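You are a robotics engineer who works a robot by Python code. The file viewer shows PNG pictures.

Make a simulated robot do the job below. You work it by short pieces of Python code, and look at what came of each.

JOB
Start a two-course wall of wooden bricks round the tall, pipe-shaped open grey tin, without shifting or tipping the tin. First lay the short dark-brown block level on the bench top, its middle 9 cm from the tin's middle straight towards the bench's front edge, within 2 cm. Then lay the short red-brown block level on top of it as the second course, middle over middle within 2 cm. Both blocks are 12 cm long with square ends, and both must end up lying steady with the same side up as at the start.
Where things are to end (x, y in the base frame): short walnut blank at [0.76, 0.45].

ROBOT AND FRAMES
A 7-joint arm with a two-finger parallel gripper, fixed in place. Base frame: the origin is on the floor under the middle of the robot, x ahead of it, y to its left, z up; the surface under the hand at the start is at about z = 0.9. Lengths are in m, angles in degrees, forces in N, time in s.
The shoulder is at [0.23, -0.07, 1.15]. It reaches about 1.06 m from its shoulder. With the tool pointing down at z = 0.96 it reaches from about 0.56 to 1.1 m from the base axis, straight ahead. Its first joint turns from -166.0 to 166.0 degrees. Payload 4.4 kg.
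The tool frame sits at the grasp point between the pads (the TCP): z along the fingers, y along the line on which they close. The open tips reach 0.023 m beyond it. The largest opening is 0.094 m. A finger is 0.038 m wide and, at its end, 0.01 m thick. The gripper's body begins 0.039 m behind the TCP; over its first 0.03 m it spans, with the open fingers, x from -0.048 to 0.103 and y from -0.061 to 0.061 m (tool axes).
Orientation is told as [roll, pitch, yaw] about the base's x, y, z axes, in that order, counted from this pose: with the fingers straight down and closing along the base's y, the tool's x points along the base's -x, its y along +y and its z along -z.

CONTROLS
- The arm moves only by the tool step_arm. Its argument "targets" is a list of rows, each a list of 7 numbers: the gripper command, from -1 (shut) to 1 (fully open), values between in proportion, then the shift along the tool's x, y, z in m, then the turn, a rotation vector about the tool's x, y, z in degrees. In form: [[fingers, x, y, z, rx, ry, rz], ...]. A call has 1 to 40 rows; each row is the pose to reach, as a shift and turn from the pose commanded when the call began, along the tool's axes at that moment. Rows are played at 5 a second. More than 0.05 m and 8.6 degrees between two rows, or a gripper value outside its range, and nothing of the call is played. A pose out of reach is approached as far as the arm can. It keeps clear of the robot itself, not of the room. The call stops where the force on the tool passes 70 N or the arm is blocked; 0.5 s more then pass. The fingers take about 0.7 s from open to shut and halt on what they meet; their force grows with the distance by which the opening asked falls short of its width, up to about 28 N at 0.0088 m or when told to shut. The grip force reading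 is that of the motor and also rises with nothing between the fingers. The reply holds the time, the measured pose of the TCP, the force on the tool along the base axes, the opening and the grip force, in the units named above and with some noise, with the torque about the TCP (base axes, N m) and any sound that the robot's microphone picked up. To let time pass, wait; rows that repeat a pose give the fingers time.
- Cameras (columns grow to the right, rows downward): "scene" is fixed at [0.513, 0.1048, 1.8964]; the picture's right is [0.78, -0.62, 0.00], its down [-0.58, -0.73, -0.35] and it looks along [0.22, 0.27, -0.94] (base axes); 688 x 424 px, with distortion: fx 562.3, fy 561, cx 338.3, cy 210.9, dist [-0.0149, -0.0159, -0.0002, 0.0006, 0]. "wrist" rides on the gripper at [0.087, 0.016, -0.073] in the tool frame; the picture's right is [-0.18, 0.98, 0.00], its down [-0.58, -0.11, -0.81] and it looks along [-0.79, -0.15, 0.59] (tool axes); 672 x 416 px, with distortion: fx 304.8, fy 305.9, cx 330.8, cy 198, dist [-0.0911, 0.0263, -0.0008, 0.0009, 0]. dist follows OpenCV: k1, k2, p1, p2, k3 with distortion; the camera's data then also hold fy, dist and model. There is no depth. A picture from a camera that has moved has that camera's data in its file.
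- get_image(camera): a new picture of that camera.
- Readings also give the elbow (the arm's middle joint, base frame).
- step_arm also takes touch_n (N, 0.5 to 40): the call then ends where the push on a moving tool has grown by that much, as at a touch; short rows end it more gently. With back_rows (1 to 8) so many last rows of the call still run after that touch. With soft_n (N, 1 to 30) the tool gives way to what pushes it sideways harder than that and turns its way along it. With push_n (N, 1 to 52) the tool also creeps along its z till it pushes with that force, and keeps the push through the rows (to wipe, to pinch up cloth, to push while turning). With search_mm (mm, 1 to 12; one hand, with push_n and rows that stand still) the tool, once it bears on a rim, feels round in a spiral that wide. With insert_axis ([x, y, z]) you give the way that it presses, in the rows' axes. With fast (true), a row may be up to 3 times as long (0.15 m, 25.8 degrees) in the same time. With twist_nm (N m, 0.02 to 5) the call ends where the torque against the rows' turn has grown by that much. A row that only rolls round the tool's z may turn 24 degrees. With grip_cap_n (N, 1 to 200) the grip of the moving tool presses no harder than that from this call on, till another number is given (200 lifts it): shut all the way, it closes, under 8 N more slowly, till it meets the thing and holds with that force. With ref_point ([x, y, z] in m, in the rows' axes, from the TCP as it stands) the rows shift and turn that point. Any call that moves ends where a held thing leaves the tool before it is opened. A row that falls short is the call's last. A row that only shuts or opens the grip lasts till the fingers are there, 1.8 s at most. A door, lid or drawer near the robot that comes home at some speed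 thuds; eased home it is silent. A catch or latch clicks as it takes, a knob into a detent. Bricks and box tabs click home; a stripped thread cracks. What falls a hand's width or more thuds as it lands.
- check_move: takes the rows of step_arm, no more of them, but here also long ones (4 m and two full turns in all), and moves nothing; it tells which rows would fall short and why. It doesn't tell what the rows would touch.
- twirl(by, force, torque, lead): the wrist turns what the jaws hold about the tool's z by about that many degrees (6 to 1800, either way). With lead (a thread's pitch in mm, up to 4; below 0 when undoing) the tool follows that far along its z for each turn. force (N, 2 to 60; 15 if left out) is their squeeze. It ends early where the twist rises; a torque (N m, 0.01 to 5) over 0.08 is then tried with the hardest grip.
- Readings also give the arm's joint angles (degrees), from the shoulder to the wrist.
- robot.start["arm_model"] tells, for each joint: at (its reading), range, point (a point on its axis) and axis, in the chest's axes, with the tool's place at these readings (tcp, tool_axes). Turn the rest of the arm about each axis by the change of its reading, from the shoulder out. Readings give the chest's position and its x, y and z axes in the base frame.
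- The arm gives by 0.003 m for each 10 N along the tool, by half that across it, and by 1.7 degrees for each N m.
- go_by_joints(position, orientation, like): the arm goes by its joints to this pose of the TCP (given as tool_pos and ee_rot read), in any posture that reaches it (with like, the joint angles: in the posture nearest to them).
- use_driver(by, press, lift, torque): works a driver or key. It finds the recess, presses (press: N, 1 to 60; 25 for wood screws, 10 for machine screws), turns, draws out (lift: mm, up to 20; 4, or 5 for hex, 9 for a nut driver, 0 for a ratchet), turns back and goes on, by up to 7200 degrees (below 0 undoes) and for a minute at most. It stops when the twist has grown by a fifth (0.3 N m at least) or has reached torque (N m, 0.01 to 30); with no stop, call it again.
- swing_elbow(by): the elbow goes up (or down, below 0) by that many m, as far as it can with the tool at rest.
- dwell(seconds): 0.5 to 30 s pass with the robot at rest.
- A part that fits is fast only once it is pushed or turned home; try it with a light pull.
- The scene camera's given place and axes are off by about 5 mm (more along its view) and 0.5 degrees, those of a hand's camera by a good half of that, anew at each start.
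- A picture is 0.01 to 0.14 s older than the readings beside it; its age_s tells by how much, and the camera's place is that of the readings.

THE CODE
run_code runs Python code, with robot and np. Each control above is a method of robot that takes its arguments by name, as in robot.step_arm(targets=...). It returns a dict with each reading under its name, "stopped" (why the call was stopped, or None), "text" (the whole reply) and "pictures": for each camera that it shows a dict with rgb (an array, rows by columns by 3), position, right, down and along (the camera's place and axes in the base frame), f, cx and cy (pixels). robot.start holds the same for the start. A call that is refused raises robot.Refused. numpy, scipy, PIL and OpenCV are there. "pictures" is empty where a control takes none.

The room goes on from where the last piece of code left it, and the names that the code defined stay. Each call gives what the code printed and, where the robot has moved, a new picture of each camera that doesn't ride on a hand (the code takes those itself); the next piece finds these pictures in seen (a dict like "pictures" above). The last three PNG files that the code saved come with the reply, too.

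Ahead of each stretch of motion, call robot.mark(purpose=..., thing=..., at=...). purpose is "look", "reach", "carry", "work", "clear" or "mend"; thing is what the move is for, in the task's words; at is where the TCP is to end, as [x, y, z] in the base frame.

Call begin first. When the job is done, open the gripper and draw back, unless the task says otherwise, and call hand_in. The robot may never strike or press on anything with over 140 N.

Request:
begin()

```text
The code runs in /workdir/runs/start0.
time_s: 0.0
tool_pos: [0.7547, 0.1133, 1.13]
ee_rot: [0.0, 0.0, 0.0]
force: [0.1, 0.2, -0.4]
torque: [0.01, 0.0, 0.01]
finger_gap: 0.094
grasp_force: 0.1
joint angles: [-19.8, 23.5, -0.7, 109.8, 0.4, 46.7, 18.9]
elbow: [0.4409, 0.0065, 1.564]
chest position: [0.2314, 0.0007, 1.1491]
chest axes: [[1.0, 0.0004, -0.0013], [-0.0004, 1.0, 0.0], [0.0013, 0.0, 1.0]]
at 0 s; pictures: scene
```

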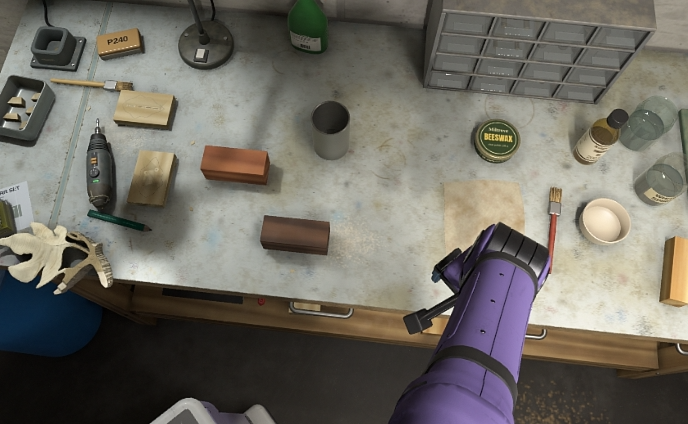

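```python
import cv2
from PIL import Image
print({k:v for k,v in robot.start.items() if k not in('pictures',)})
s=robot.get_image(camera='scene'); w=robot.get_image(camera='wrist')
S0=s['pictures']['scene']; W0=w['pictures']['wrist']
print({k:v for k,v in S0.items() if k!='rgb'});print({k:v for k,v in W0.items() if k!='rgb'})
Image.fromarray(S0['rgb']).resize((1376*1,848),Image.LANCZOS).save('s0.png')
Image.fromarray(S0['rgb'][80:280,180:380]).resize((1200,1200),Image.BICUBIC).save('s0c.png')
Image.fromarray(W0['rgb']).resize((1344,832),Image.LANCZOS).save('w0.png')
```

```text
{'stopped': None, 'text': 'time_s: 0.0\ntool_pos: [0.7547, 0.1133, 1.13]\nee_rot: [0.0, 0.0, 0.0]\nforce: [0.1, 0.2, -0.4]\ntorque: [0.01, 0.0, 0.01]\nfinger_gap: 0.094\ngrasp_force: 0.1\njoint angles: [-19.8, 23.5, -0.7, 109.8, 0.4, 46.7, 18.9]\nelbow: [0.4409, 0.0065, 1.564]\nchest position: [0.2314, 0.0007, 1.1491]\nchest axes: [[1.0, 0.0004, -0.0013], [-0.0004, 1.0, 0.0], [0.0013, 0.0, 1.0]]', 'time_s': 0.0, 'tool_pos': [0.7547, 0.1133, 1.13], 'ee_rot': [0.0, 0.0, 0.0], 'force': [0.1, 0.2, -0.4], 'torque': [0.01, 0.0, 0.01], 'finger_gap': 0.094, 'grasp_force': 0.1, 'joint angles': [-19.8, 23.5, -0.7, 109.8, 0.4, 46.7, 18.9], 'elbow': [0.4409, 0.0065, 1.564], 'chest position': [0.2314, 0.0007, 1.1491], 'chest axes': [[1.0, 0.0004, -0.0013], [-0.0004, 1.0, 0.0], [0.0013, 0.0, 1.0]], 'arm_model': {'at': [-19.83, 23.49, -0.7, 109.81, 0.37, 46.69, 18.91], 'range': [[-164.0, 164.0], [-84.0, 118.0], [-147.0, 147.0], [2.0, 147.0], [-164.0, 164.0], [-115.0, 115.0], [-172.0, 172.0]], 'point': [[-0.0013, -0.07, -0.1594], [-0.0015, -0.0701, 0.0006], [0.0507, -0.0511, 0.129], [0.209, 0.0055, 0.412], [0.3273, 0.0463, 0.3518], [0.5212, 0.1128, 0.1592], [0.5213, 0.1128, 0.0892]], 'axis': [[0.0013, 0.0, -1.0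], [-0.3392, 0.9407, -0.0004], [0.3737, 0.1351, 0.9177], [-0.3287, 0.9444, -0.0052], [0.6894, 0.2361, -0.6848], [-0.3245, 0.9459, -0.0005], [0.0017, 0.0001, -1.0]], 'slides': [False, False, False, False, False, False, False], 'tcp': [0.5215, 0.1128, -0.0178], 'tool_axes': [[-1.0, -0.0004, -0.0017], [-0.0004, 1.0, 0.0], [0.0017, 0.0001, -1.0]]}}
{'position': array([0.513 , 0.1048, 1.8964]), 'right': array([ 0.7823, -0.6229,  0.    ]), 'down': array([-0.5838, -0.7331, -0.349 ]), 'along': array([ 0.2174,  0.273 , -0.9371]), 'f': 562.3, 'cx': 338.3, 'cy': 210.9, 'fy': 561.0, 'dist': array([-0.0149, -0.0159, -0.0002,  0.0006,  0.    ]), 'model': 'radial', 'age_s': 0.114}
{'position': array([0.6669, 0.1291, 1.2029]), 'right': array([ 0.1831,  0.9831, -0.0014]), 'down': array([ 0.5822, -0.1073,  0.8059]), 'along': array([ 0.7922, -0.1484, -0.592 ]), 'f': 304.8, 'cx': 330.8, 'cy': 198.0, 'fy': 305.9, 'dist': array([-0.0911,  0.0263, -0.0008,  0.0009,  0.    ]), 'model': 'radial', 'age_s': 0.111}
at 0 s; pictures: s0.png, s0c.png, w0.png
```

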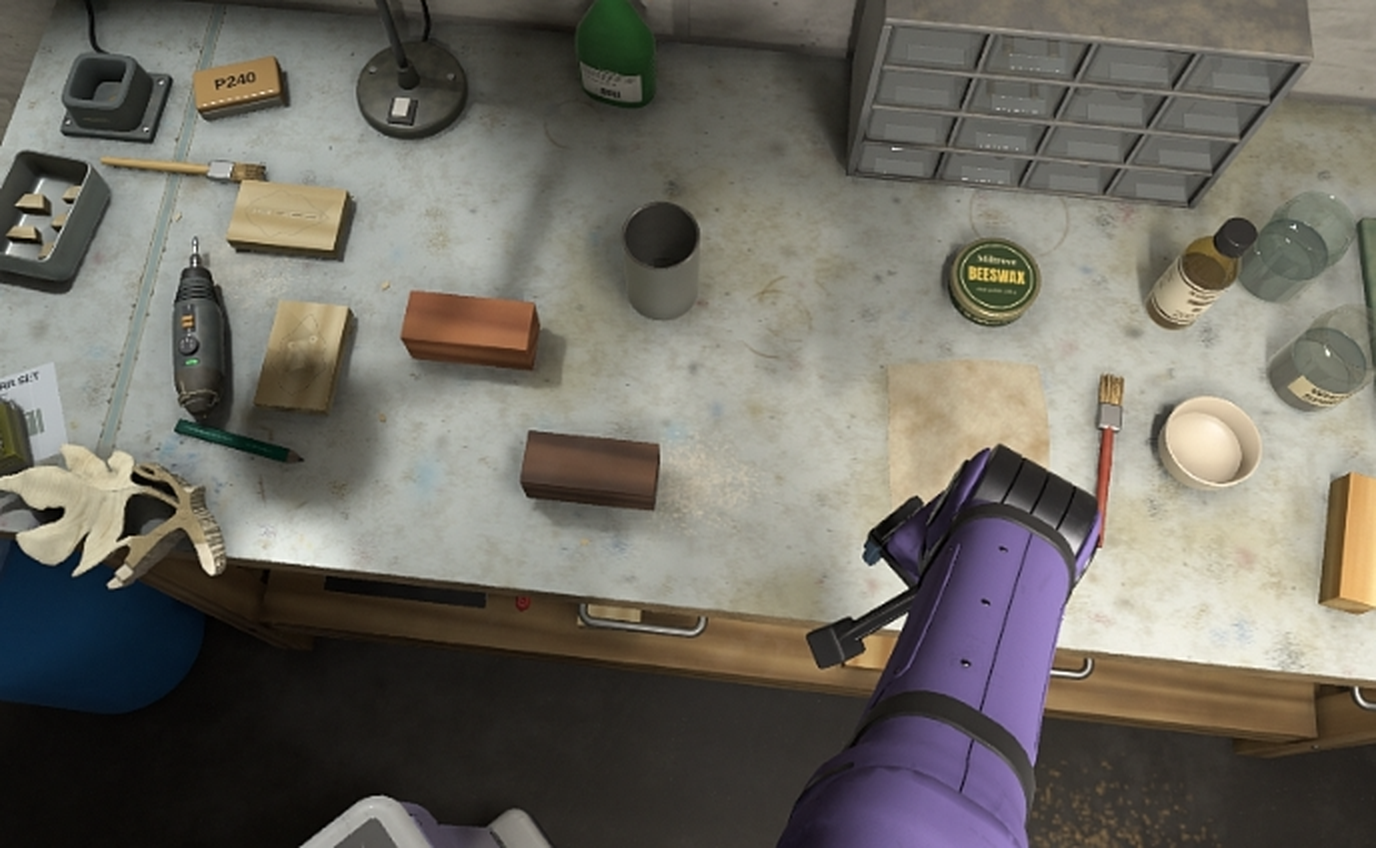

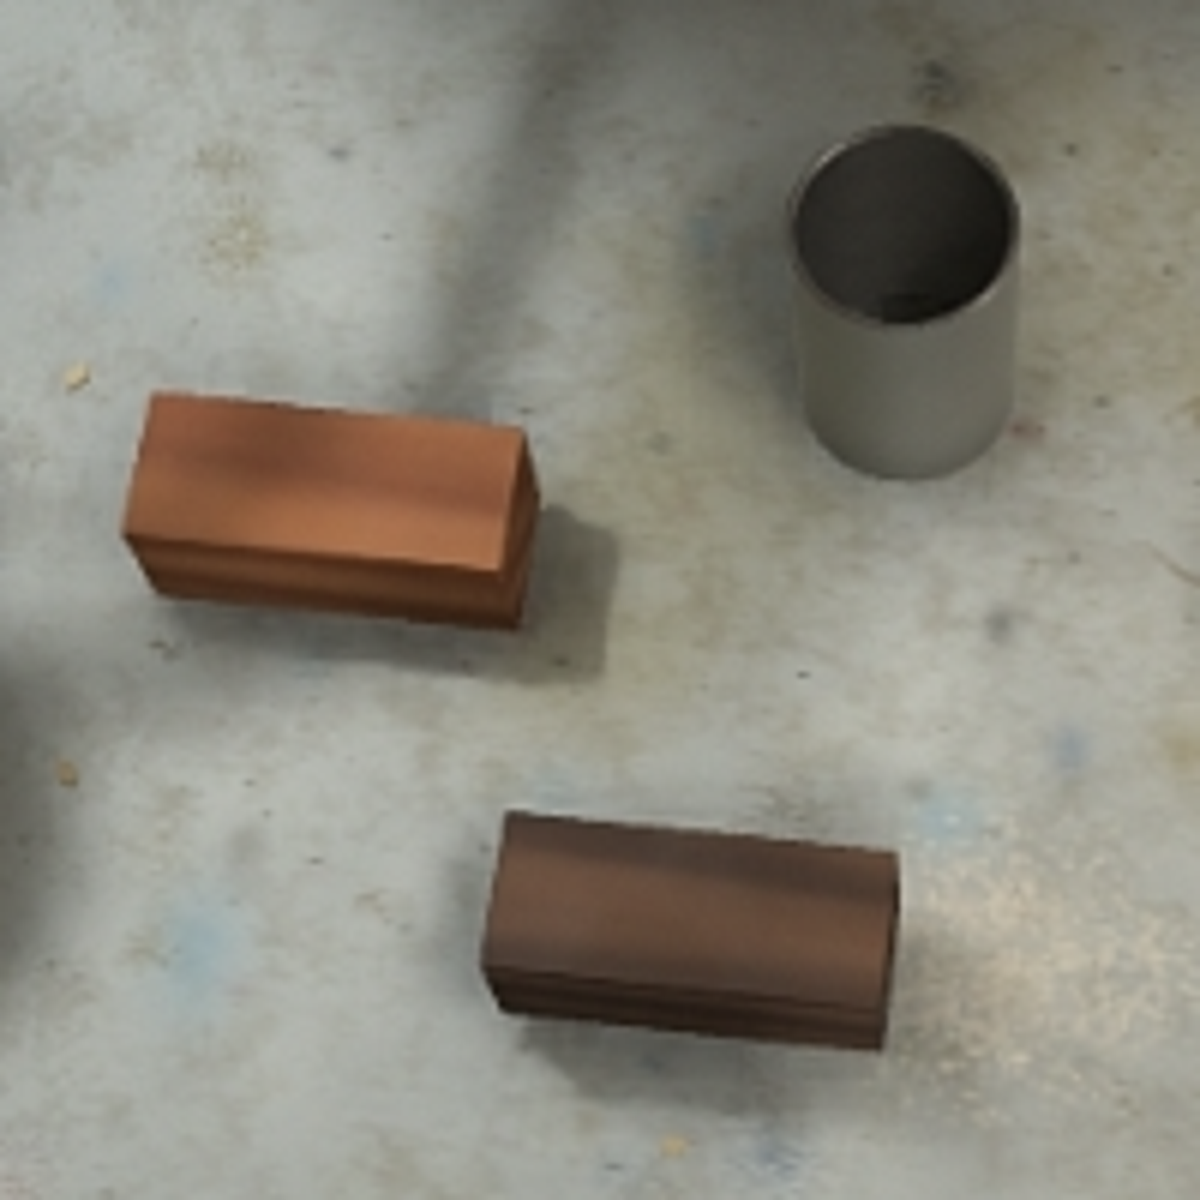

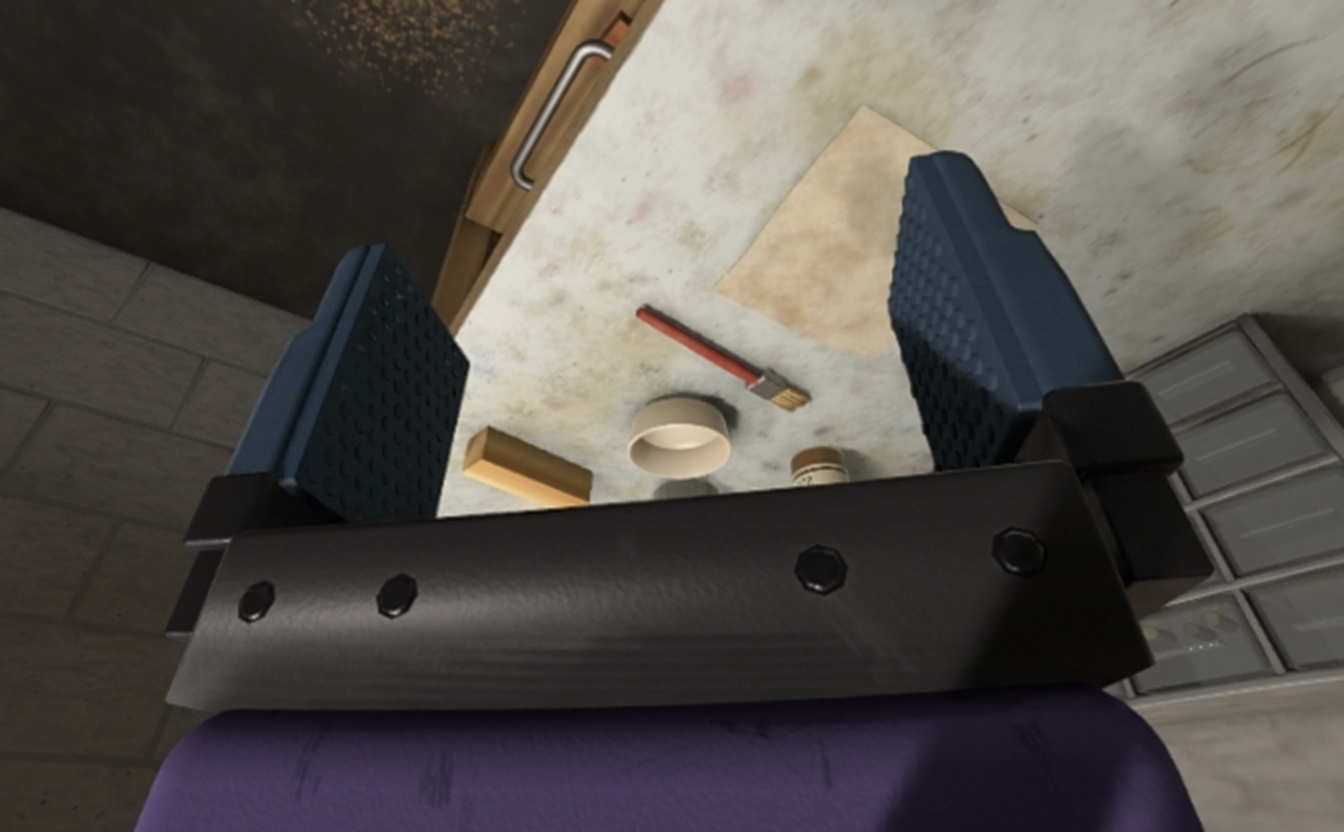

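```python
from scipy.optimize import least_squares
from scipy.spatial.transform import Rotation as Rot
def Kof(c): return np.array([[c['f'],0,c['cx']],[0,c['fy'],c['cy']],[0,0,1.]])
def Rof(c): return np.array([c['right'],c['down'],c['along']])
def proj(c,P):
    P=np.atleast_2d(np.array(P,float)); Q=(P-c['position'])@Rof(c).T
    return cv2.projectPoints(Q,np.zeros(3),np.zeros(3),Kof(c),np.array(c['dist']))[0][:,0]
def ray(c,uv):
    n=cv2.undistortPoints(np.array(uv,float).reshape(-1,1,2),Kof(c),np.array(c['dist']))[:,0]
    return np.c_[n,np.ones(len(n))]@Rof(c)
def onz(c,uv,z):
    d=ray(c,uv); t=(z-c['position'][2])/d[:,2]; return c['position']+d*t[:,None]
def cr(p,o=(180,80),k=6): return (np.array(p,float)+.5)/k-.5+o
def corners(x,y,a,w,h,z0,L=.12):
    u=np.array([np.cos(a),np.sin(a),0]);v=np.array([-np.sin(a),np.cos(a),0])
    c=np.array([x,y,z0]);out=[]
    for zz in (h,0):
        for su,sv in((-1,1),(1,1),(1,-1),(-1,-1)):
            out.append(c+su*L/2*u+sv*w/2*v+[0,0,zz])
    return np.array(out)
red={0:(153,392),1:(524,428),2:(499,570),3:(123,532),7:(160,594),6:(519,630),5:(541,495)}
dark={0:(508,811),1:(898,853),2:(880,1008),3:(482,964),7:(502,1010),6:(883,1050)}
for nm,d in(('red',red),('dark',dark)):
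    idx=list(d);uv=cr([d[i] for i in idx])
    r=least_squares(lambda p:(proj(S0,corners(p[0],p[1],p[2],p[3],p[3],p[4])[idx])-uv).ravel(),[.7,.5,-.7,.045,.9])
    print(nm,r.x,np.degrees(r.x[2]),np.abs(r.fun).max())
    r=least_squares(lambda p:(proj(S0,corners(p[0],p[1],p[2],p[3],p[4],.9,p[5])[idx])-uv).ravel(),[.7,.5,-.7,.045,.045,.12])
    print(nm,r.x,np.degrees(r.x[2]),np.abs(r.fun).max())
E=onz(S0,np.array([(260,562),(560,593),(800,618),(1100,652),(1370,680)])/2,.9);print(E, np.degrees(np.arctan2(*(E[-1]-E[0])[1::-1])))
print(onz(S0,cr([(908,478),(802,385),(1014,385)]),.9))
for z in (.98,1.0,1.02,1.04):print(onz(S0,cr([(905,225),(790,225),(1020,225)]),z))
print(onz(W0,np.array([(662,0),(455,335),(560,170)])/2,.9))
print(onz(W0,np.array([(863,106),(716,291)])/2,.9),onz(S0,np.array([(888,364),(1040,366)])/2,.9))
print(onz(S0,np.array([(410,90),(615,90),(850,175)])/2,.9))
```

```text
red [ 0.64693011  0.59261155 -0.78085835  0.0494933   0.8790363 ] -44.73988802523606 0.27511778174928736
red [ 0.6441783   0.58258531 -0.78090773  0.0484996   0.04839397  0.11753575] -44.74271705639712 0.2828191198289858
dark [ 0.65135063  0.40471845 -0.78442388  0.04887149  0.88220069] -44.94417741113064 0.2662986160746357
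dark [ 0.64914449  0.39987906 -0.78411985  0.04846756  0.04626606  0.1180407 ] -44.926758087880756 0.14341963228503118
[[ 0.36408847  0.52395876  0.9       ]
 [ 0.56035545  0.33186639  0.9       ]
 [ 0.7137621   0.18101187  0.9       ]
 [ 0.90068002 -0.00680954  0.9       ]
 [ 1.06914675 -0.17380098  0.9       ]] -44.70190585726996
[[0.80023482 0.48871394 0.9       ]
 [0.79392734 0.53719885 0.9       ]
 [0.84863879 0.49361663 0.9       ]]
[[0.83011899 0.52652899 0.98      ]
 [0.80230391 0.54869481 0.98      ]
 [0.85793337 0.50437238 0.98      ]]
[[0.82319802 0.51732496 1.        ]
 [0.79598999 0.53900702 1.        ]
 [0.85040536 0.49565191 1.        ]]
[[0.81627704 0.50812092 1.02      ]
 [0.78967606 0.52931922 1.02      ]
 [0.84287735 0.48693143 1.02      ]]
[[0.80935607 0.49891688 1.04      ]
 [0.78336214 0.51963142 1.04      ]
 [0.83534934 0.47821095 1.04      ]]
[[ 0.77450731  0.10869758  0.9       ]
 [ 0.96889012 -0.08468681  0.9       ]
 [ 0.85097227  0.03603312  0.9       ]]
[[0.84240782 0.20213513 0.9       ]
 [0.96049959 0.1117024  0.9       ]] [[0.94074472 0.31473889 0.9       ]
 [1.05419285 0.22177633 0.9       ]]
[[0.75739386 0.86792465 0.9       ]
 [0.92808067 0.73137216 0.9       ]
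 [1.05345324 0.49661743 0.9       ]]
at 0 s; pictures: none, as the robot has not moved
```

```python
def tri(cs,uvs):
    A=np.zeros((3,3));b=np.zeros(3)
    for c,uv in zip(cs,uvs):
        d=ray(c,[uv])[0];d/=np.linalg.norm(d);M=np.eye(3)-np.outer(d,d);A+=M;b+=M@c['position']
    P=np.linalg.solve(A,b);return P,[np.round(proj(c,P)[0]-uv,1) for c,uv in zip(cs,uvs)]
for a,b in (((1040,366),(868,357)),((888,364),(1040,223)),((1100,547),(640,312)),((1112,374),(800,404))):
    print(tri([S0,W0],[np.array(a)/2-.25,np.array(b)/2-.25]))
R0=np.diag([-1.,1,-1]);p0=np.array(robot.start['tool_pos'])
WT=dict(W0);WT['position']=R0.T@(W0['position']-p0)
for k in('right','down','along'):WT[k]=R0.T@W0[k]
print(WT['position'])
def onax(c,uv,ax,v):
    d=ray(c,uv);t=(v-c['position'][ax])/d[:,ax];return c['position']+d*t[:,None]
np.set_printoptions(precision=4,suppress=True)
print('rail front edge',onax(WT,np.array([(235,533),(1068,461)])/2,2,-.039))
print('tips',onax(WT,np.array([(385,245),(468,365),(912,157),(890,300)])/2,2,.023))
print('tips',onax(WT,np.array([(385,245),(468,365),(300,487)])/2,1,-.047),onax(WT,np.array([(912,157),(890,300),(1010,410)])/2,1,.047))
for x in(.019,.025,.03):
  print(x,'rail',onax(WT,np.array([(235,533),(1068,461),(167,700),(1153,662)])/2,0,x))
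print('finger outer',onax(WT,np.array([(965,155),(1010,228),(1035,233),(1125,380),(1145,385),(1183,460),(1212,570),(185,540),(166,632)])/2,0,.019))
Image.fromarray(S0['rgb'][200:350,390:570]).resize((1080,900),Image.BICUBIC).save('g.png')
# tin fit
top=cr([(790,225),(1020,225),(905,123),(905,326)]);
def circ(x,y,z,r):
    t=np.linspace(0,2*np.pi,720);return np.c_[x+r*np.cos(t),y+r*np.sin(t),np.full_like(t,z)]
for z0 in(.88,.89,.9):
    def f(p):
        a=proj(S0,circ(p[0],p[1],z0+p[3],p[2]));b=proj(S0,circ(p[0],p[1],z0,p[2]))
        return [a[:,0].min()-top[0,0],a[:,0].max()-top[1,0],a[:,1].min()-top[2,1],a[:,1].max()-top[3,1],b[:,1].max()-cr([(908,478)])[0,1]]
    r=least_squares(f,[.82,.51,.035,.1]);print(z0,r.x,r.fun)
```

```text
(array([1.05740607, 0.22246934, 0.89438819]), [array([0.3, 0.2]), array([ 0.4, -0.1])])
(array([0.94024467, 0.31743271, 0.8976195 ]), [array([-1.1, -0.1]), array([-1.5,  1.2])])
(array([0.96663004, 0.05899558, 0.90466292]), [array([0.4, 0.9]), array([1.3, 0.3])])
(array([1.10184225, 0.17010242, 0.90165671]), [array([1.2, 1. ]), array([ 1.7, -0.2])])
[ 0.0878  0.0158 -0.0729]
rail front edge [[ 0.0207 -0.0599 -0.039 ]
 [ 0.0216  0.0508 -0.039 ]]
tips [[ 0.0202 -0.054   0.023 ]
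 [-0.0189 -0.0537  0.023 ]
 [ 0.0212  0.0482  0.023 ]
 [-0.0146  0.048   0.023 ]]
tips [[ 0.027  -0.047   0.0134]
 [-0.0086 -0.047   0.0138]
 [ 0.0249 -0.047  -0.0348]] [[ 0.0236  0.047   0.0195]
 [-0.0114  0.047   0.02  ]
 [ 0.0209  0.047  -0.0309]]
0.019 rail [[ 0.019  -0.0617 -0.0382]
 [ 0.019   0.0522 -0.0377]
 [ 0.019  -0.0617 -0.0612]
 [ 0.019   0.0522 -0.0606]]
0.025 rail [[ 0.025  -0.055  -0.0412]
 [ 0.025   0.049  -0.0407]
 [ 0.025  -0.055  -0.0623]
 [ 0.025   0.0491 -0.0616]]
0.03 rail [[ 0.03   -0.0494 -0.0437]
 [ 0.03    0.0464 -0.0433]
 [ 0.03   -0.0493 -0.0631]
 [ 0.03    0.0464 -0.0625]]
finger outer [[ 0.019   0.0583  0.0246]
 [ 0.019   0.0591  0.004 ]
 [ 0.019   0.0623  0.0021]
 [ 0.019   0.0633 -0.027 ]
 [ 0.019   0.0653 -0.0281]
 [ 0.019   0.0649 -0.039 ]
 [ 0.019   0.0618 -0.052 ]
 [ 0.019  -0.0708 -0.0388]
 [ 0.019  -0.0667 -0.0526]]
0.88 [0.8282 0.524  0.0354 0.1065] [-0.0628  0.0628  0.0726 -0.0709 -0.    ]
0.89 [0.8251 0.5199 0.0351 0.1055] [-0.0628  0.0628  0.0726 -0.0709  0.    ]
0.9 [0.822  0.5158 0.0347 0.1044] [-0.0628  0.0628  0.0726 -0.0709  0.    ]
at 0 s; pictures: g.png
```

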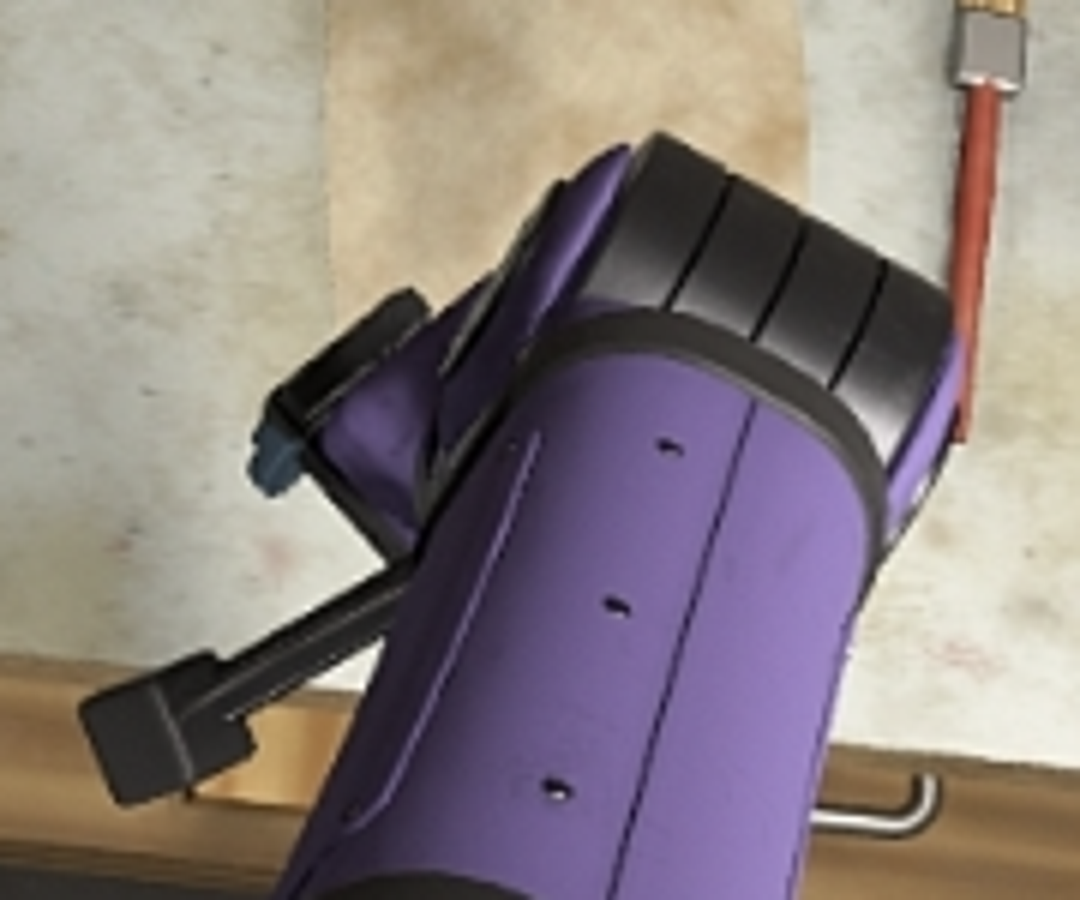

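```python
def Rm(rpy): return Rot.from_euler('xyz',rpy,degrees=True).as_matrix()@R0
cmd={'p':p0.copy(),'R':R0.copy(),'g':1.0}
def gof(gap): return float(np.clip(gap/.094*2-1,-1,1))
def mkrows(pts,R1=None,g=None,step=.035,astep=7,smooth=0,nmin=3):
    P=np.array([cmd['p']]+[np.array(p,float) for p in pts])
    for _ in range(smooth):
        Q=[P[0]]
        for i in range(len(P)-1):
            if i>0:Q.append(.75*P[i]+.25*P[i+1])
            if i<len(P)-2:Q.append(.25*P[i]+.75*P[i+1])
        Q.append(P[-1]);P=np.array(Q)
    s=np.r_[0,np.cumsum(np.linalg.norm(np.diff(P,axis=0),axis=1))]
    R1=cmd['R'] if R1 is None else R1
    rv=Rot.from_matrix(cmd['R'].T@R1).as_rotvec(degrees=True)
    n=max(nmin,int(np.ceil(1.5*max(s[-1]/step,np.linalg.norm(rv)/astep))))
    g=cmd['g'] if g is None else g
    rows=[]
    for i in range(1,n+1):
        t=i/n;e=3*t*t-2*t**3
        p=np.array([np.interp(e*s[-1],s,P[:,k]) for k in range(3)])
        rows.append([float(cmd['g']+(g-cmd['g'])*e)]+list(map(float,cmd['R'].T@(p-cmd['p'])))+list(map(float,rv*e)))
    return rows,P[-1],R1,g
def show(r): print({k:r.get(k) for k in('stopped','time_s','tool_pos','ee_rot','force','torque','finger_gap','grasp_force','joint angles')})
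def move(pts,R1=None,g=None,step=.035,astep=7,smooth=0,nmin=3,**kw):
    rows,p,R1,g=mkrows(pts,R1,g,step,astep,smooth,nmin)
    r=robot.step_arm(targets=rows,**kw)
    cmd.update(p=np.array(r['tool_pos']) if r['stopped'] else p,R=R1,g=g)
    print(r['text']);return r
def wpic(name):
    c=robot.get_image(camera='wrist')['pictures']['wrist']
    Image.fromarray(c['rgb']).resize((1344,832),Image.LANCZOS).save(name);return c
Rg=Rm([0,0,-44.9])
pre=[.650,.401,1.03]
print(robot.check_move(targets=mkrows([[.68,.33,1.11],pre],Rg,smooth=3)[0])['text'])
robot.mark(purpose='reach',thing='short dark-brown block',at=[.650,.401,.937])
r=move([[.665,.365,1.11],pre],Rg,smooth=3,step=.04)
W1=wpic('w1.png')
```

```text
every row is in reach
time_s: 3.7
tool_pos: [0.6478, 0.3998, 1.0314]
ee_rot: [-0.1, 0.1, -44.6]
force: [0.5, 0.3, 0.5]
torque: [-0.01, 0.01, 0.03]
finger_gap: 0.094
grasp_force: 0.1
joint angles: [-53.6, 38.5, -7.2, 100.0, 6.6, 42.1, 87.6]
elbow: [0.427, 0.1865, 1.4909]
joints allow a turn about the tool's z of: [130.0, -310.0]
chest position: [0.2318, 0.0004, 1.1483]
chest axes: [[1.0, 0.0, -0.0012], [0.0, 1.0, -0.0006], [0.0012, 0.0006, 1.0]]
at 4 s; pictures: scene, w1.png
```

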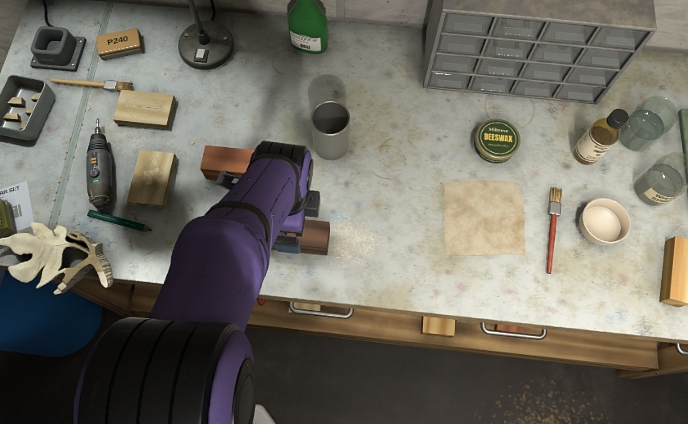

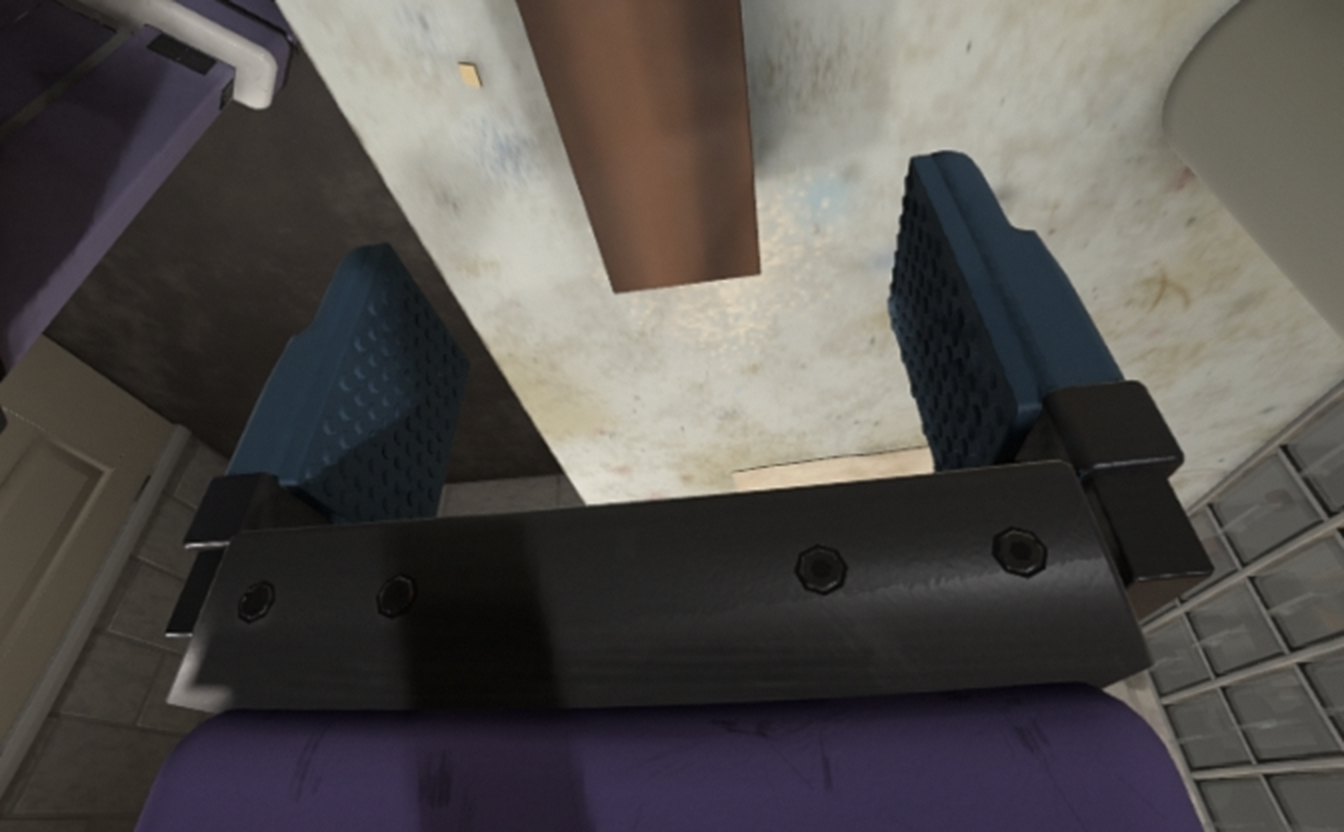

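```python
def h2(p): return np.array(p,float)/2-.25
U=np.array([np.cos(np.radians(-44.8)),np.sin(np.radians(-44.8)),0]);V=np.array([-U[1],U[0],0])
B=np.array([U,V,[0,0,1]])
print(W1['position'], robot.get_image(camera='wrist').get('tool_pos'))
for a,b in (((898,853),(761,273)),((880,1008),(614,293)),((673,1146),(470,74)),((950,820),(825,198)),((1028,430),(1185,178))):
    print(tri([S0,W1],[cr(a),h2(b)]))
print('paper',tri([W0,W1],[h2((863,106)),h2((733,472))]))
for z in(.93,.94,.945,.95):
    P=onz(W1,h2([(761,273),(614,293),(741,2),(517,2)]),z);print(z,P@B.T,np.linalg.norm(P[0]-P[1]))
print(B@[.650,.401,0])
im=cv2.resize(W1['rgb'],(1344,832),interpolation=cv2.INTER_CUBIC)
for z in(.9,.93,.96,1.004):
    q=proj(W1,circ(.822,.5158,z,.0347))*2+.5
    for p in q[::8]:
        if abs(p).max()<3000:cv2.circle(im,tuple(int(round(x)) for x in p),1,(255,0,0),-1)
Image.fromarray(im).save('o.png')
```

```text
[0.5971 0.4728 1.1035] None
(array([0.7069, 0.3749, 0.9465]), [array([-0.2,  0.5]), array([1.3, 0.4])])
(array([0.6711, 0.3395, 0.9486]), [array([-0.8,  1.1]), array([3. , 1.3])])
(array([0.6019, 0.357 , 0.9013]), [array([-1.7,  1.1]), array([4.6, 3.5])])
(array([0.7371, 0.388 , 0.8944]), [array([-0.2,  0.6]), array([1.4, 0.3])])
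(array([0.8438, 0.481 , 0.8964]), [array([-0.2, -0.8]), array([-2.6,  0.4])])
paper (array([0.8425, 0.202 , 0.9006]), [array([0.2, 0.7]), array([-0.4, -0.3])])
0.93 [[0.2524 0.764  0.93  ]
 [0.2528 0.7067 0.93  ]
 [0.1563 0.7644 0.93  ]
 [0.1455 0.7068 0.93  ]] 0.05735573855913014
0.94 [[0.243  0.7636 0.94  ]
 [0.2434 0.7095 0.94  ]
 [0.1525 0.7639 0.94  ]
 [0.1423 0.7096 0.94  ]] 0.0540499323021198
0.945 [[0.2384 0.7634 0.945 ]
 [0.2387 0.711  0.945 ]
 [0.1506 0.7637 0.945 ]
 [0.1408 0.711  0.945 ]] 0.052397029173614565
0.95 [[0.2337 0.7631 0.95  ]
 [0.2341 0.7124 0.95  ]
 [0.1487 0.7634 0.95  ]
 [0.1392 0.7125 0.95  ]] 0.0507441260451094
[0.1787 0.7426 0.    ]
at 4 s; pictures: o.png
```

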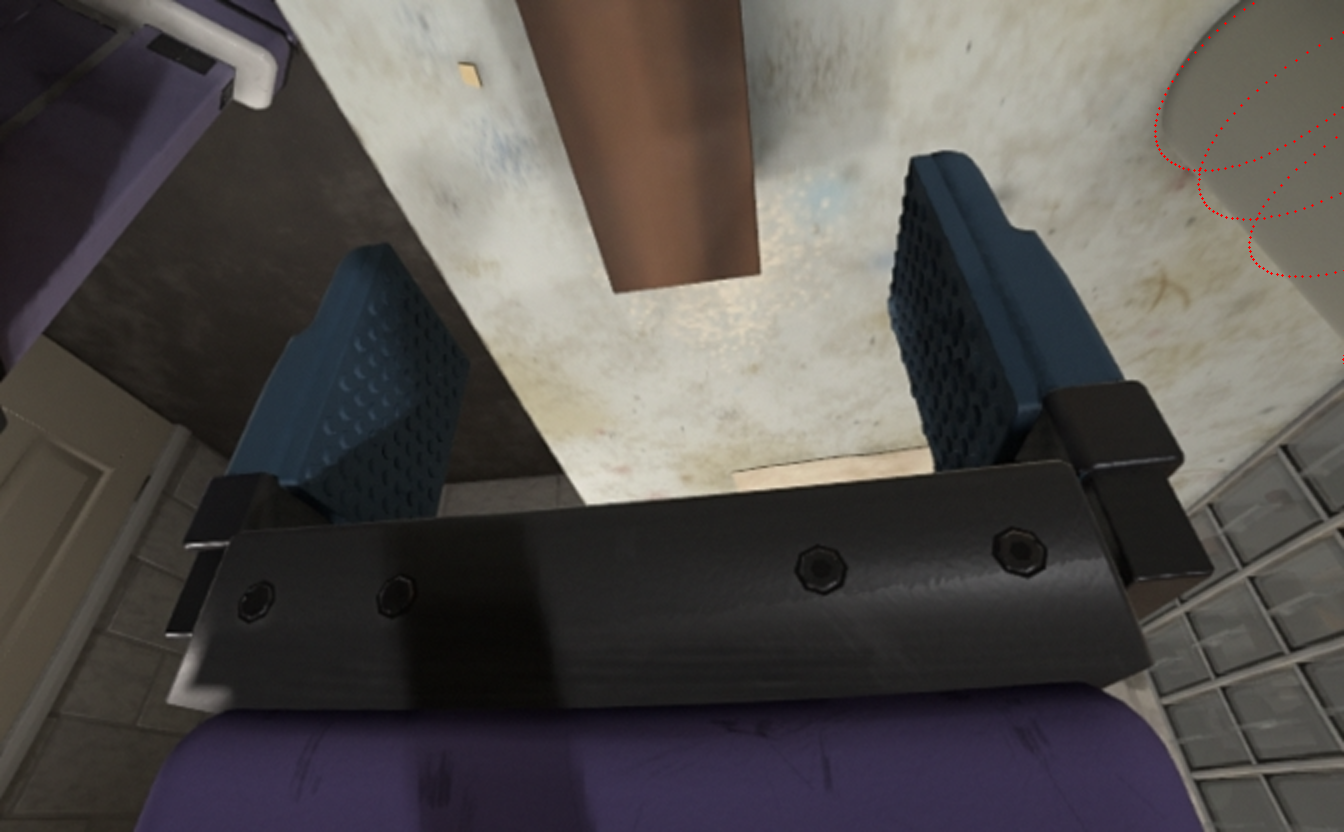

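```python
def uvz(u,v,z): return B.T@np.array([u,v,z])
gp=uvz(.177,.741,.937);print(gp)
robot.mark(purpose='reach',thing='short dark-brown block',at=gp.tolist())
r=move([gp],g=gof(.08),step=.025)
W2=wpic('w2.png')
if not r['stopped']:
    r=robot.step_arm(targets=[[-1,0,0,0,0,0,0]]);cmd['g']=-1;print(r['text'])
    W3=wpic('w3.png')
```

```text
[0.6477 0.4011 0.937 ]
time_s: 5.8
tool_pos: [0.6501, 0.4039, 0.9683]
ee_rot: [4.9, 0.1, -45.0]
force: [0.1, 0.4, 5.3]
torque: [0.17, -0.15, 0.0]
finger_gap: 0.0811
grasp_force: 0.7
joint angles: [-53.2, 43.0, -6.4, 102.6, 8.2, 29.7, 86.7]
elbow: [0.4411, 0.2055, 1.4614]
joints allow a turn about the tool's z of: [130.0, -320.0]
chest position: [0.2318, 0.0004, 1.1484]
chest axes: [[1.0, 0.0001, -0.0011], [-0.0001, 1.0, -0.0005], [0.0011, 0.0005, 1.0]]
stops so far: 1, the hardest at 72 N
stopped in row 6: the force on the tool passed its limit at 72 N (the readings are from after the stop); the commanded pose is now the measured one
at 6 s; hardest force stop 72 N; pictures: scene, w2.png
```

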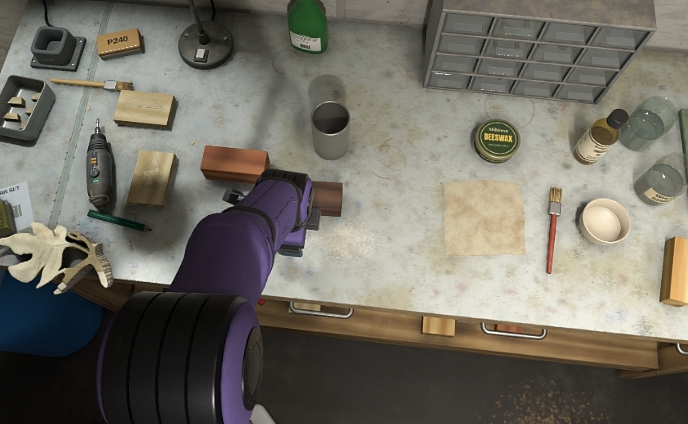

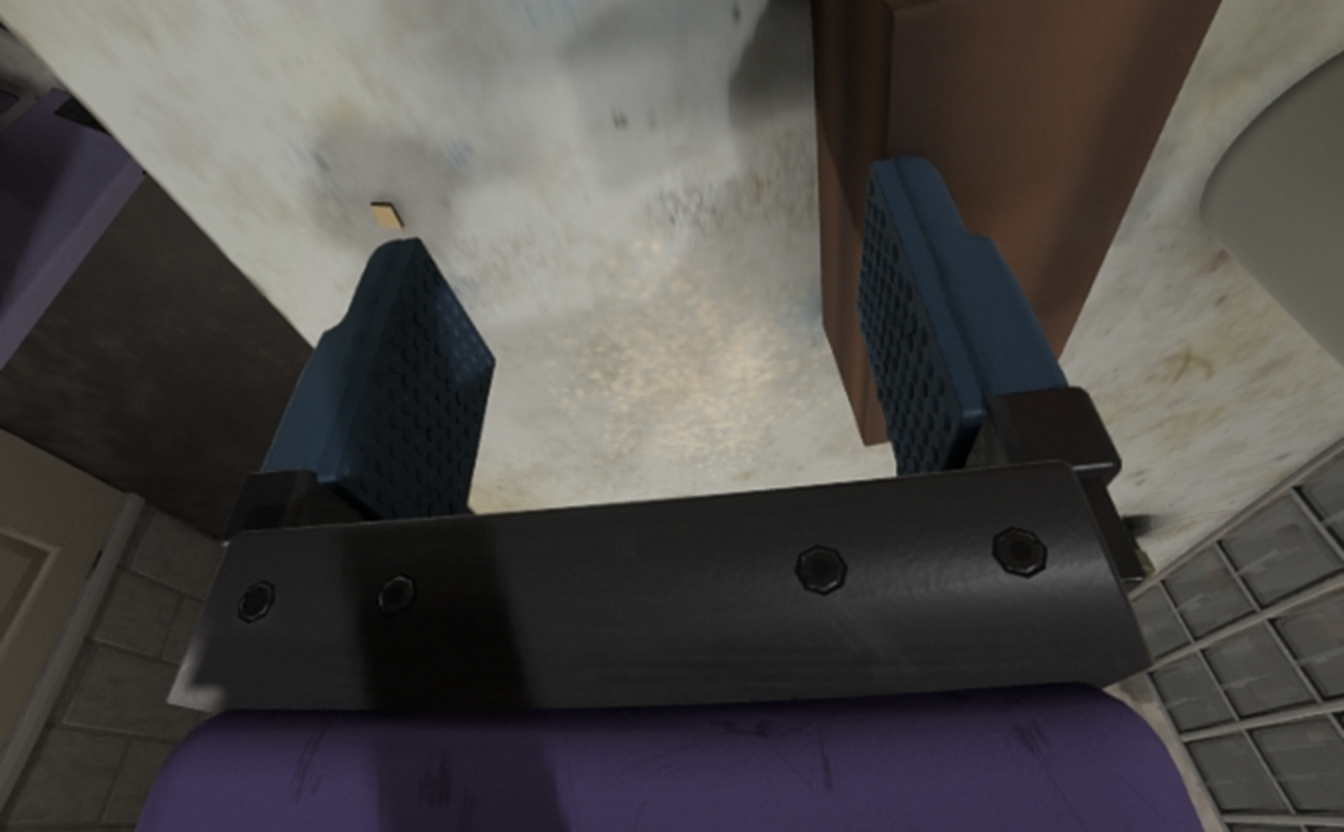

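```python
rr=robot.get_image(camera='scene');S2=rr['pictures']['scene'];print(rr['text'])
W2b=robot.get_image(camera='wrist')['pictures']['wrist']
print(np.abs(W2b['rgb'].astype(float)-W2['rgb']).mean())
Image.fromarray(S2['rgb'][80:280,180:380]).resize((1200,1200),Image.BICUBIC).save('s2c.png')
g_=(255*(W2b['rgb']/255.)**.7).astype(np.uint8)
Image.fromarray(g_).resize((1344,832),Image.LANCZOS).save('w2.png')
print('top',onz(W2,h2([(893,10),(888,155),(866,446),(1220,3),(1062,355)]),.949)@B.T)
print('bot',onz(W2,h2([(811,3),(823,322)]),.9)@B.T)
print('tin',onz(W2,h2([(1340,52),(1260,110),(1215,165),(1200,210)]),.9)@B.T)
print('tin W1',onz(W1,h2([(1243,2),(1195,48),(1165,110),(1175,150)]),.9)@B.T)
```

```text
taken
18.76995573870574
top [[0.1314 0.7905 0.949 ]
 [0.1563 0.792  0.949 ]
 [0.2569 0.7956 0.949 ]
 [0.1403 0.843  0.949 ]
 [0.2276 0.8463 0.949 ]]
bot [[0.1478 0.7901 0.9   ]
 [0.2526 0.7941 0.9   ]]
tin [[0.1863 0.9282 0.9   ]
 [0.1989 0.9163 0.9   ]
 [0.2153 0.9126 0.9   ]
 [0.2326 0.9168 0.9   ]]
tin W1 [[0.1914 0.921  0.9   ]
 [0.2039 0.9132 0.9   ]
 [0.2254 0.9133 0.9   ]
 [0.2431 0.9247 0.9   ]]
at 6 s; pictures: s2c.png, w2.png
```

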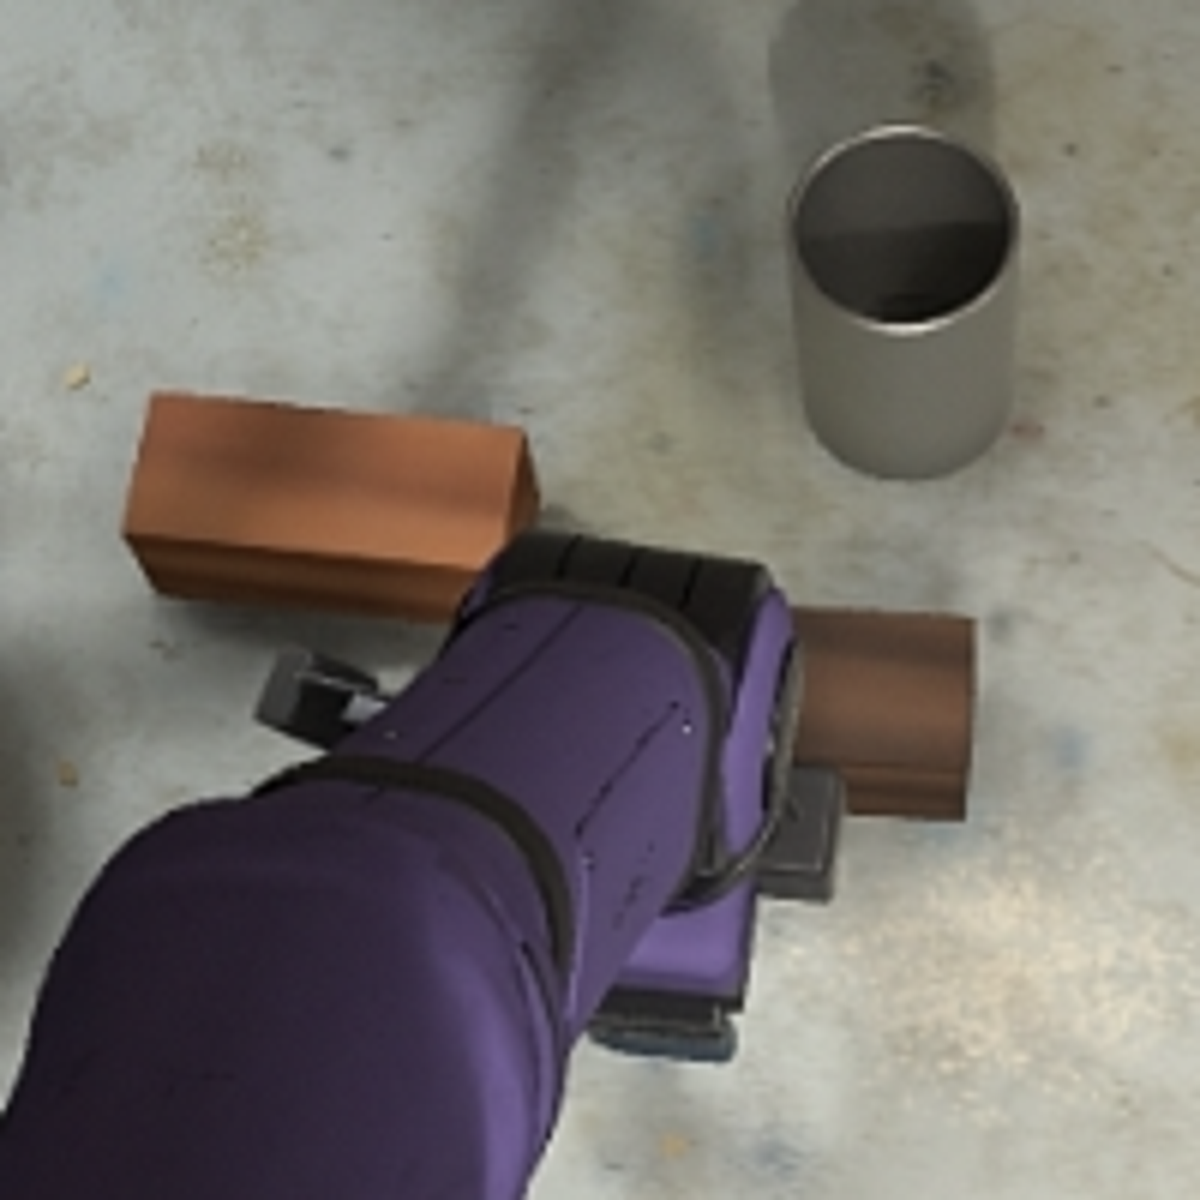

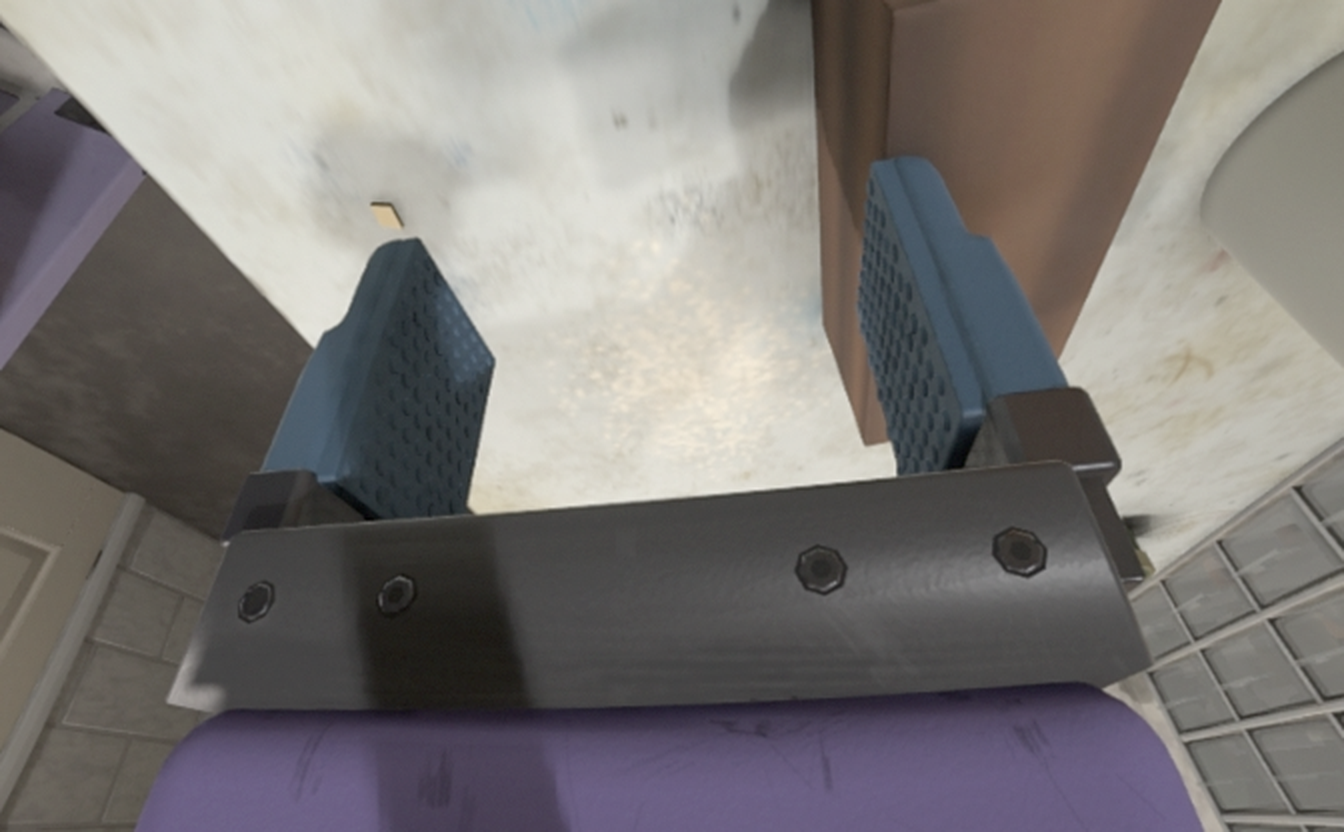

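```python
cmd['p']=np.array(r['tool_pos']);cmd['R']=Rm(r['ee_rot']);cmd['g']=gof(.081)
print(onz(S2,cr([(977,619),(966,775)]),.946)@B.T, onz(S0,cr([(898,853),(880,1008)]),.946)@B.T)
Rg=Rm([0,0,-42.7])
gp=uvz(.195,.820,.937)
robot.mark(purpose='mend',thing='short dark-brown block',at=uvz(.195,.820,.995).tolist())
r=move([cmd['p']+[0,0,.035],uvz(.195,.815,1.008),uvz(.195,.820,.995)],Rg,smooth=3,step=.025)
W3=wpic('w3.png')
```

```text
[[0.253  0.8435 0.946 ]
 [0.2552 0.7922 0.946 ]] [[0.2377 0.7652 0.946 ]
 [0.238  0.7167 0.946 ]]
time_s: 7.6
tool_pos: [0.7159, 0.4448, 0.9961]
ee_rot: [-0.6, -0.3, -42.9]
force: [0.1, -0.5, 0.5]
torque: [-0.01, -0.02, 0.01]
finger_gap: 0.081
grasp_force: 0.1
joint angles: [-51.2, 48.7, -7.0, 84.7, 6.7, 47.3, 84.8]
elbow: [0.4728, 0.2211, 1.4251]
joints allow a turn about the tool's z of: [120.0, -300.0]
chest position: [0.2319, 0.0005, 1.1483]
chest axes: [[1.0, 0.0, -0.0013], [0.0, 1.0, -0.0007], [0.0013, 0.0007, 1.0]]
stops so far: 1, the hardest at 72 N
at 8 s; pictures: scene, w3.png
```

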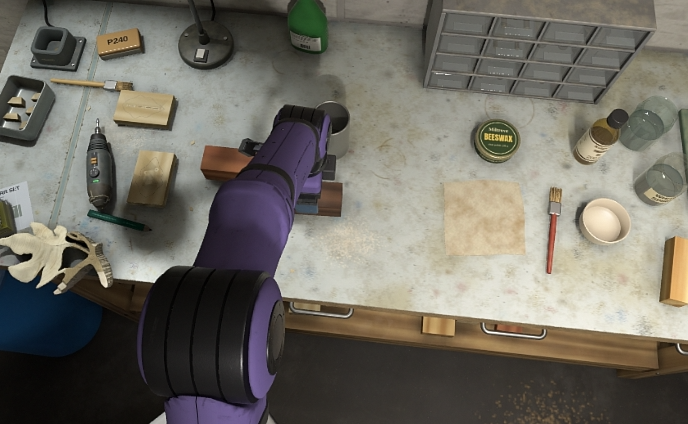

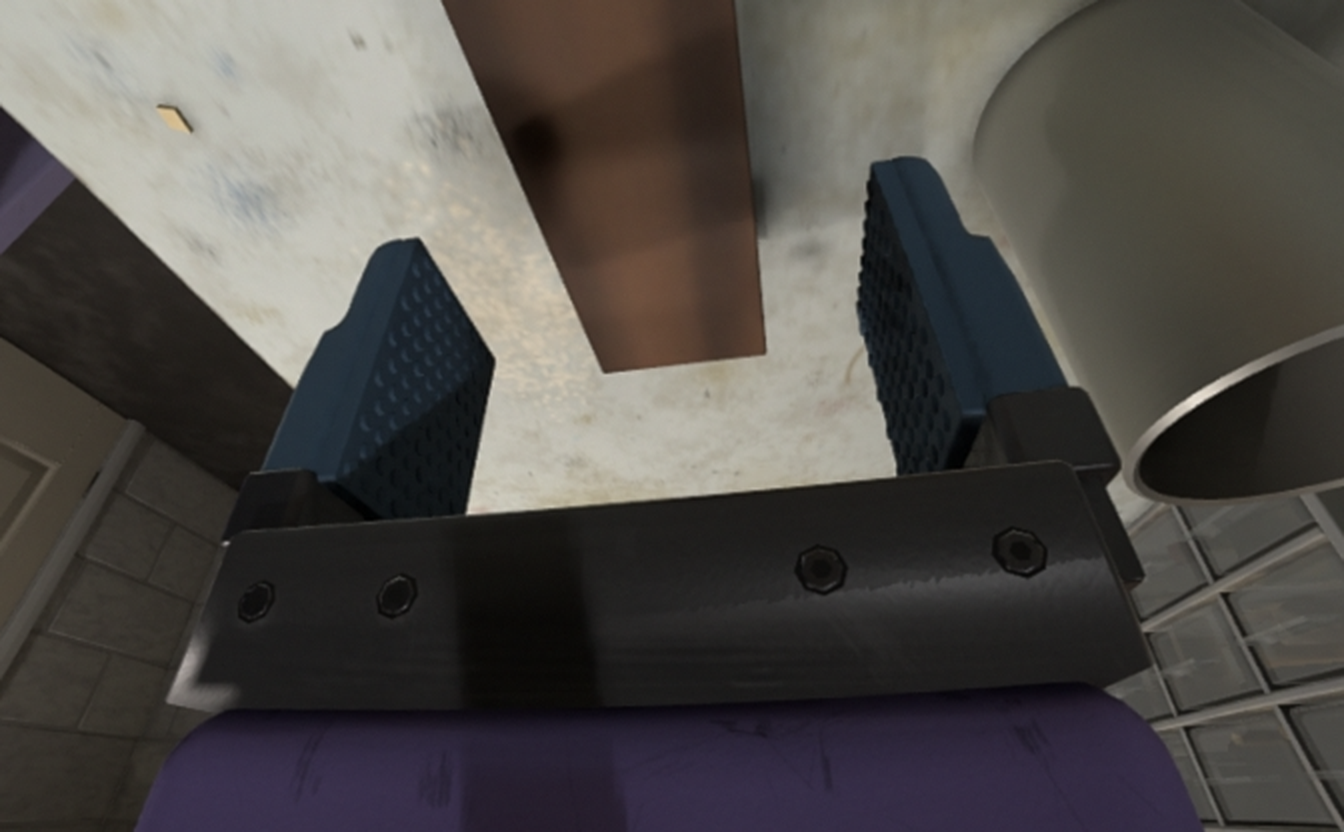

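```python
print(B@r['tool_pos'])
print(onz(W3,h2([(766,353),(604,373),(735,2),(442,2)]),.949)@B.T)
def fit_tin(obs):
    def f(p):
        out=[]
        for c,pts,top in obs:
            P=onz(c,h2(pts),.9+(p[3] if top else 0))@B.T
            out+=list(np.hypot(P[:,0]-p[0],P[:,1]-p[1])-p[2])
        out.append((p[2]-.035)*2)
        return out
    q=least_squares(f,[.218,.949,.035,.105]);print(q.x,q.fun)
fit_tin([(W3,[(1095,2),(1040,38),(995,90),(974,150)],0),(W3,[(1340,321),(1250,364),(1180,403),(1135,447),(1124,472),(1145,497),(1200,505),(1280,499)],1),(W1,[(1243,2),(1195,48),(1165,110)],0)])
```

```text
[0.1946 0.8201 0.9961]
[[0.252  0.8421 0.949 ]
 [0.2546 0.7909 0.949 ]
 [0.1522 0.8385 0.949 ]
 [0.1437 0.7859 0.949 ]]
[0.2154 0.9467 0.0358 0.1084] [ 0.0003  0.0002 -0.0001 -0.0001  0.0019  0.0001  0.0007  0.0001  0.0003
  0.0001  0.0001  0.0018 -0.0007 -0.0004 -0.001   0.0017]
at 8 s; pictures: none, as the robot has not moved
```

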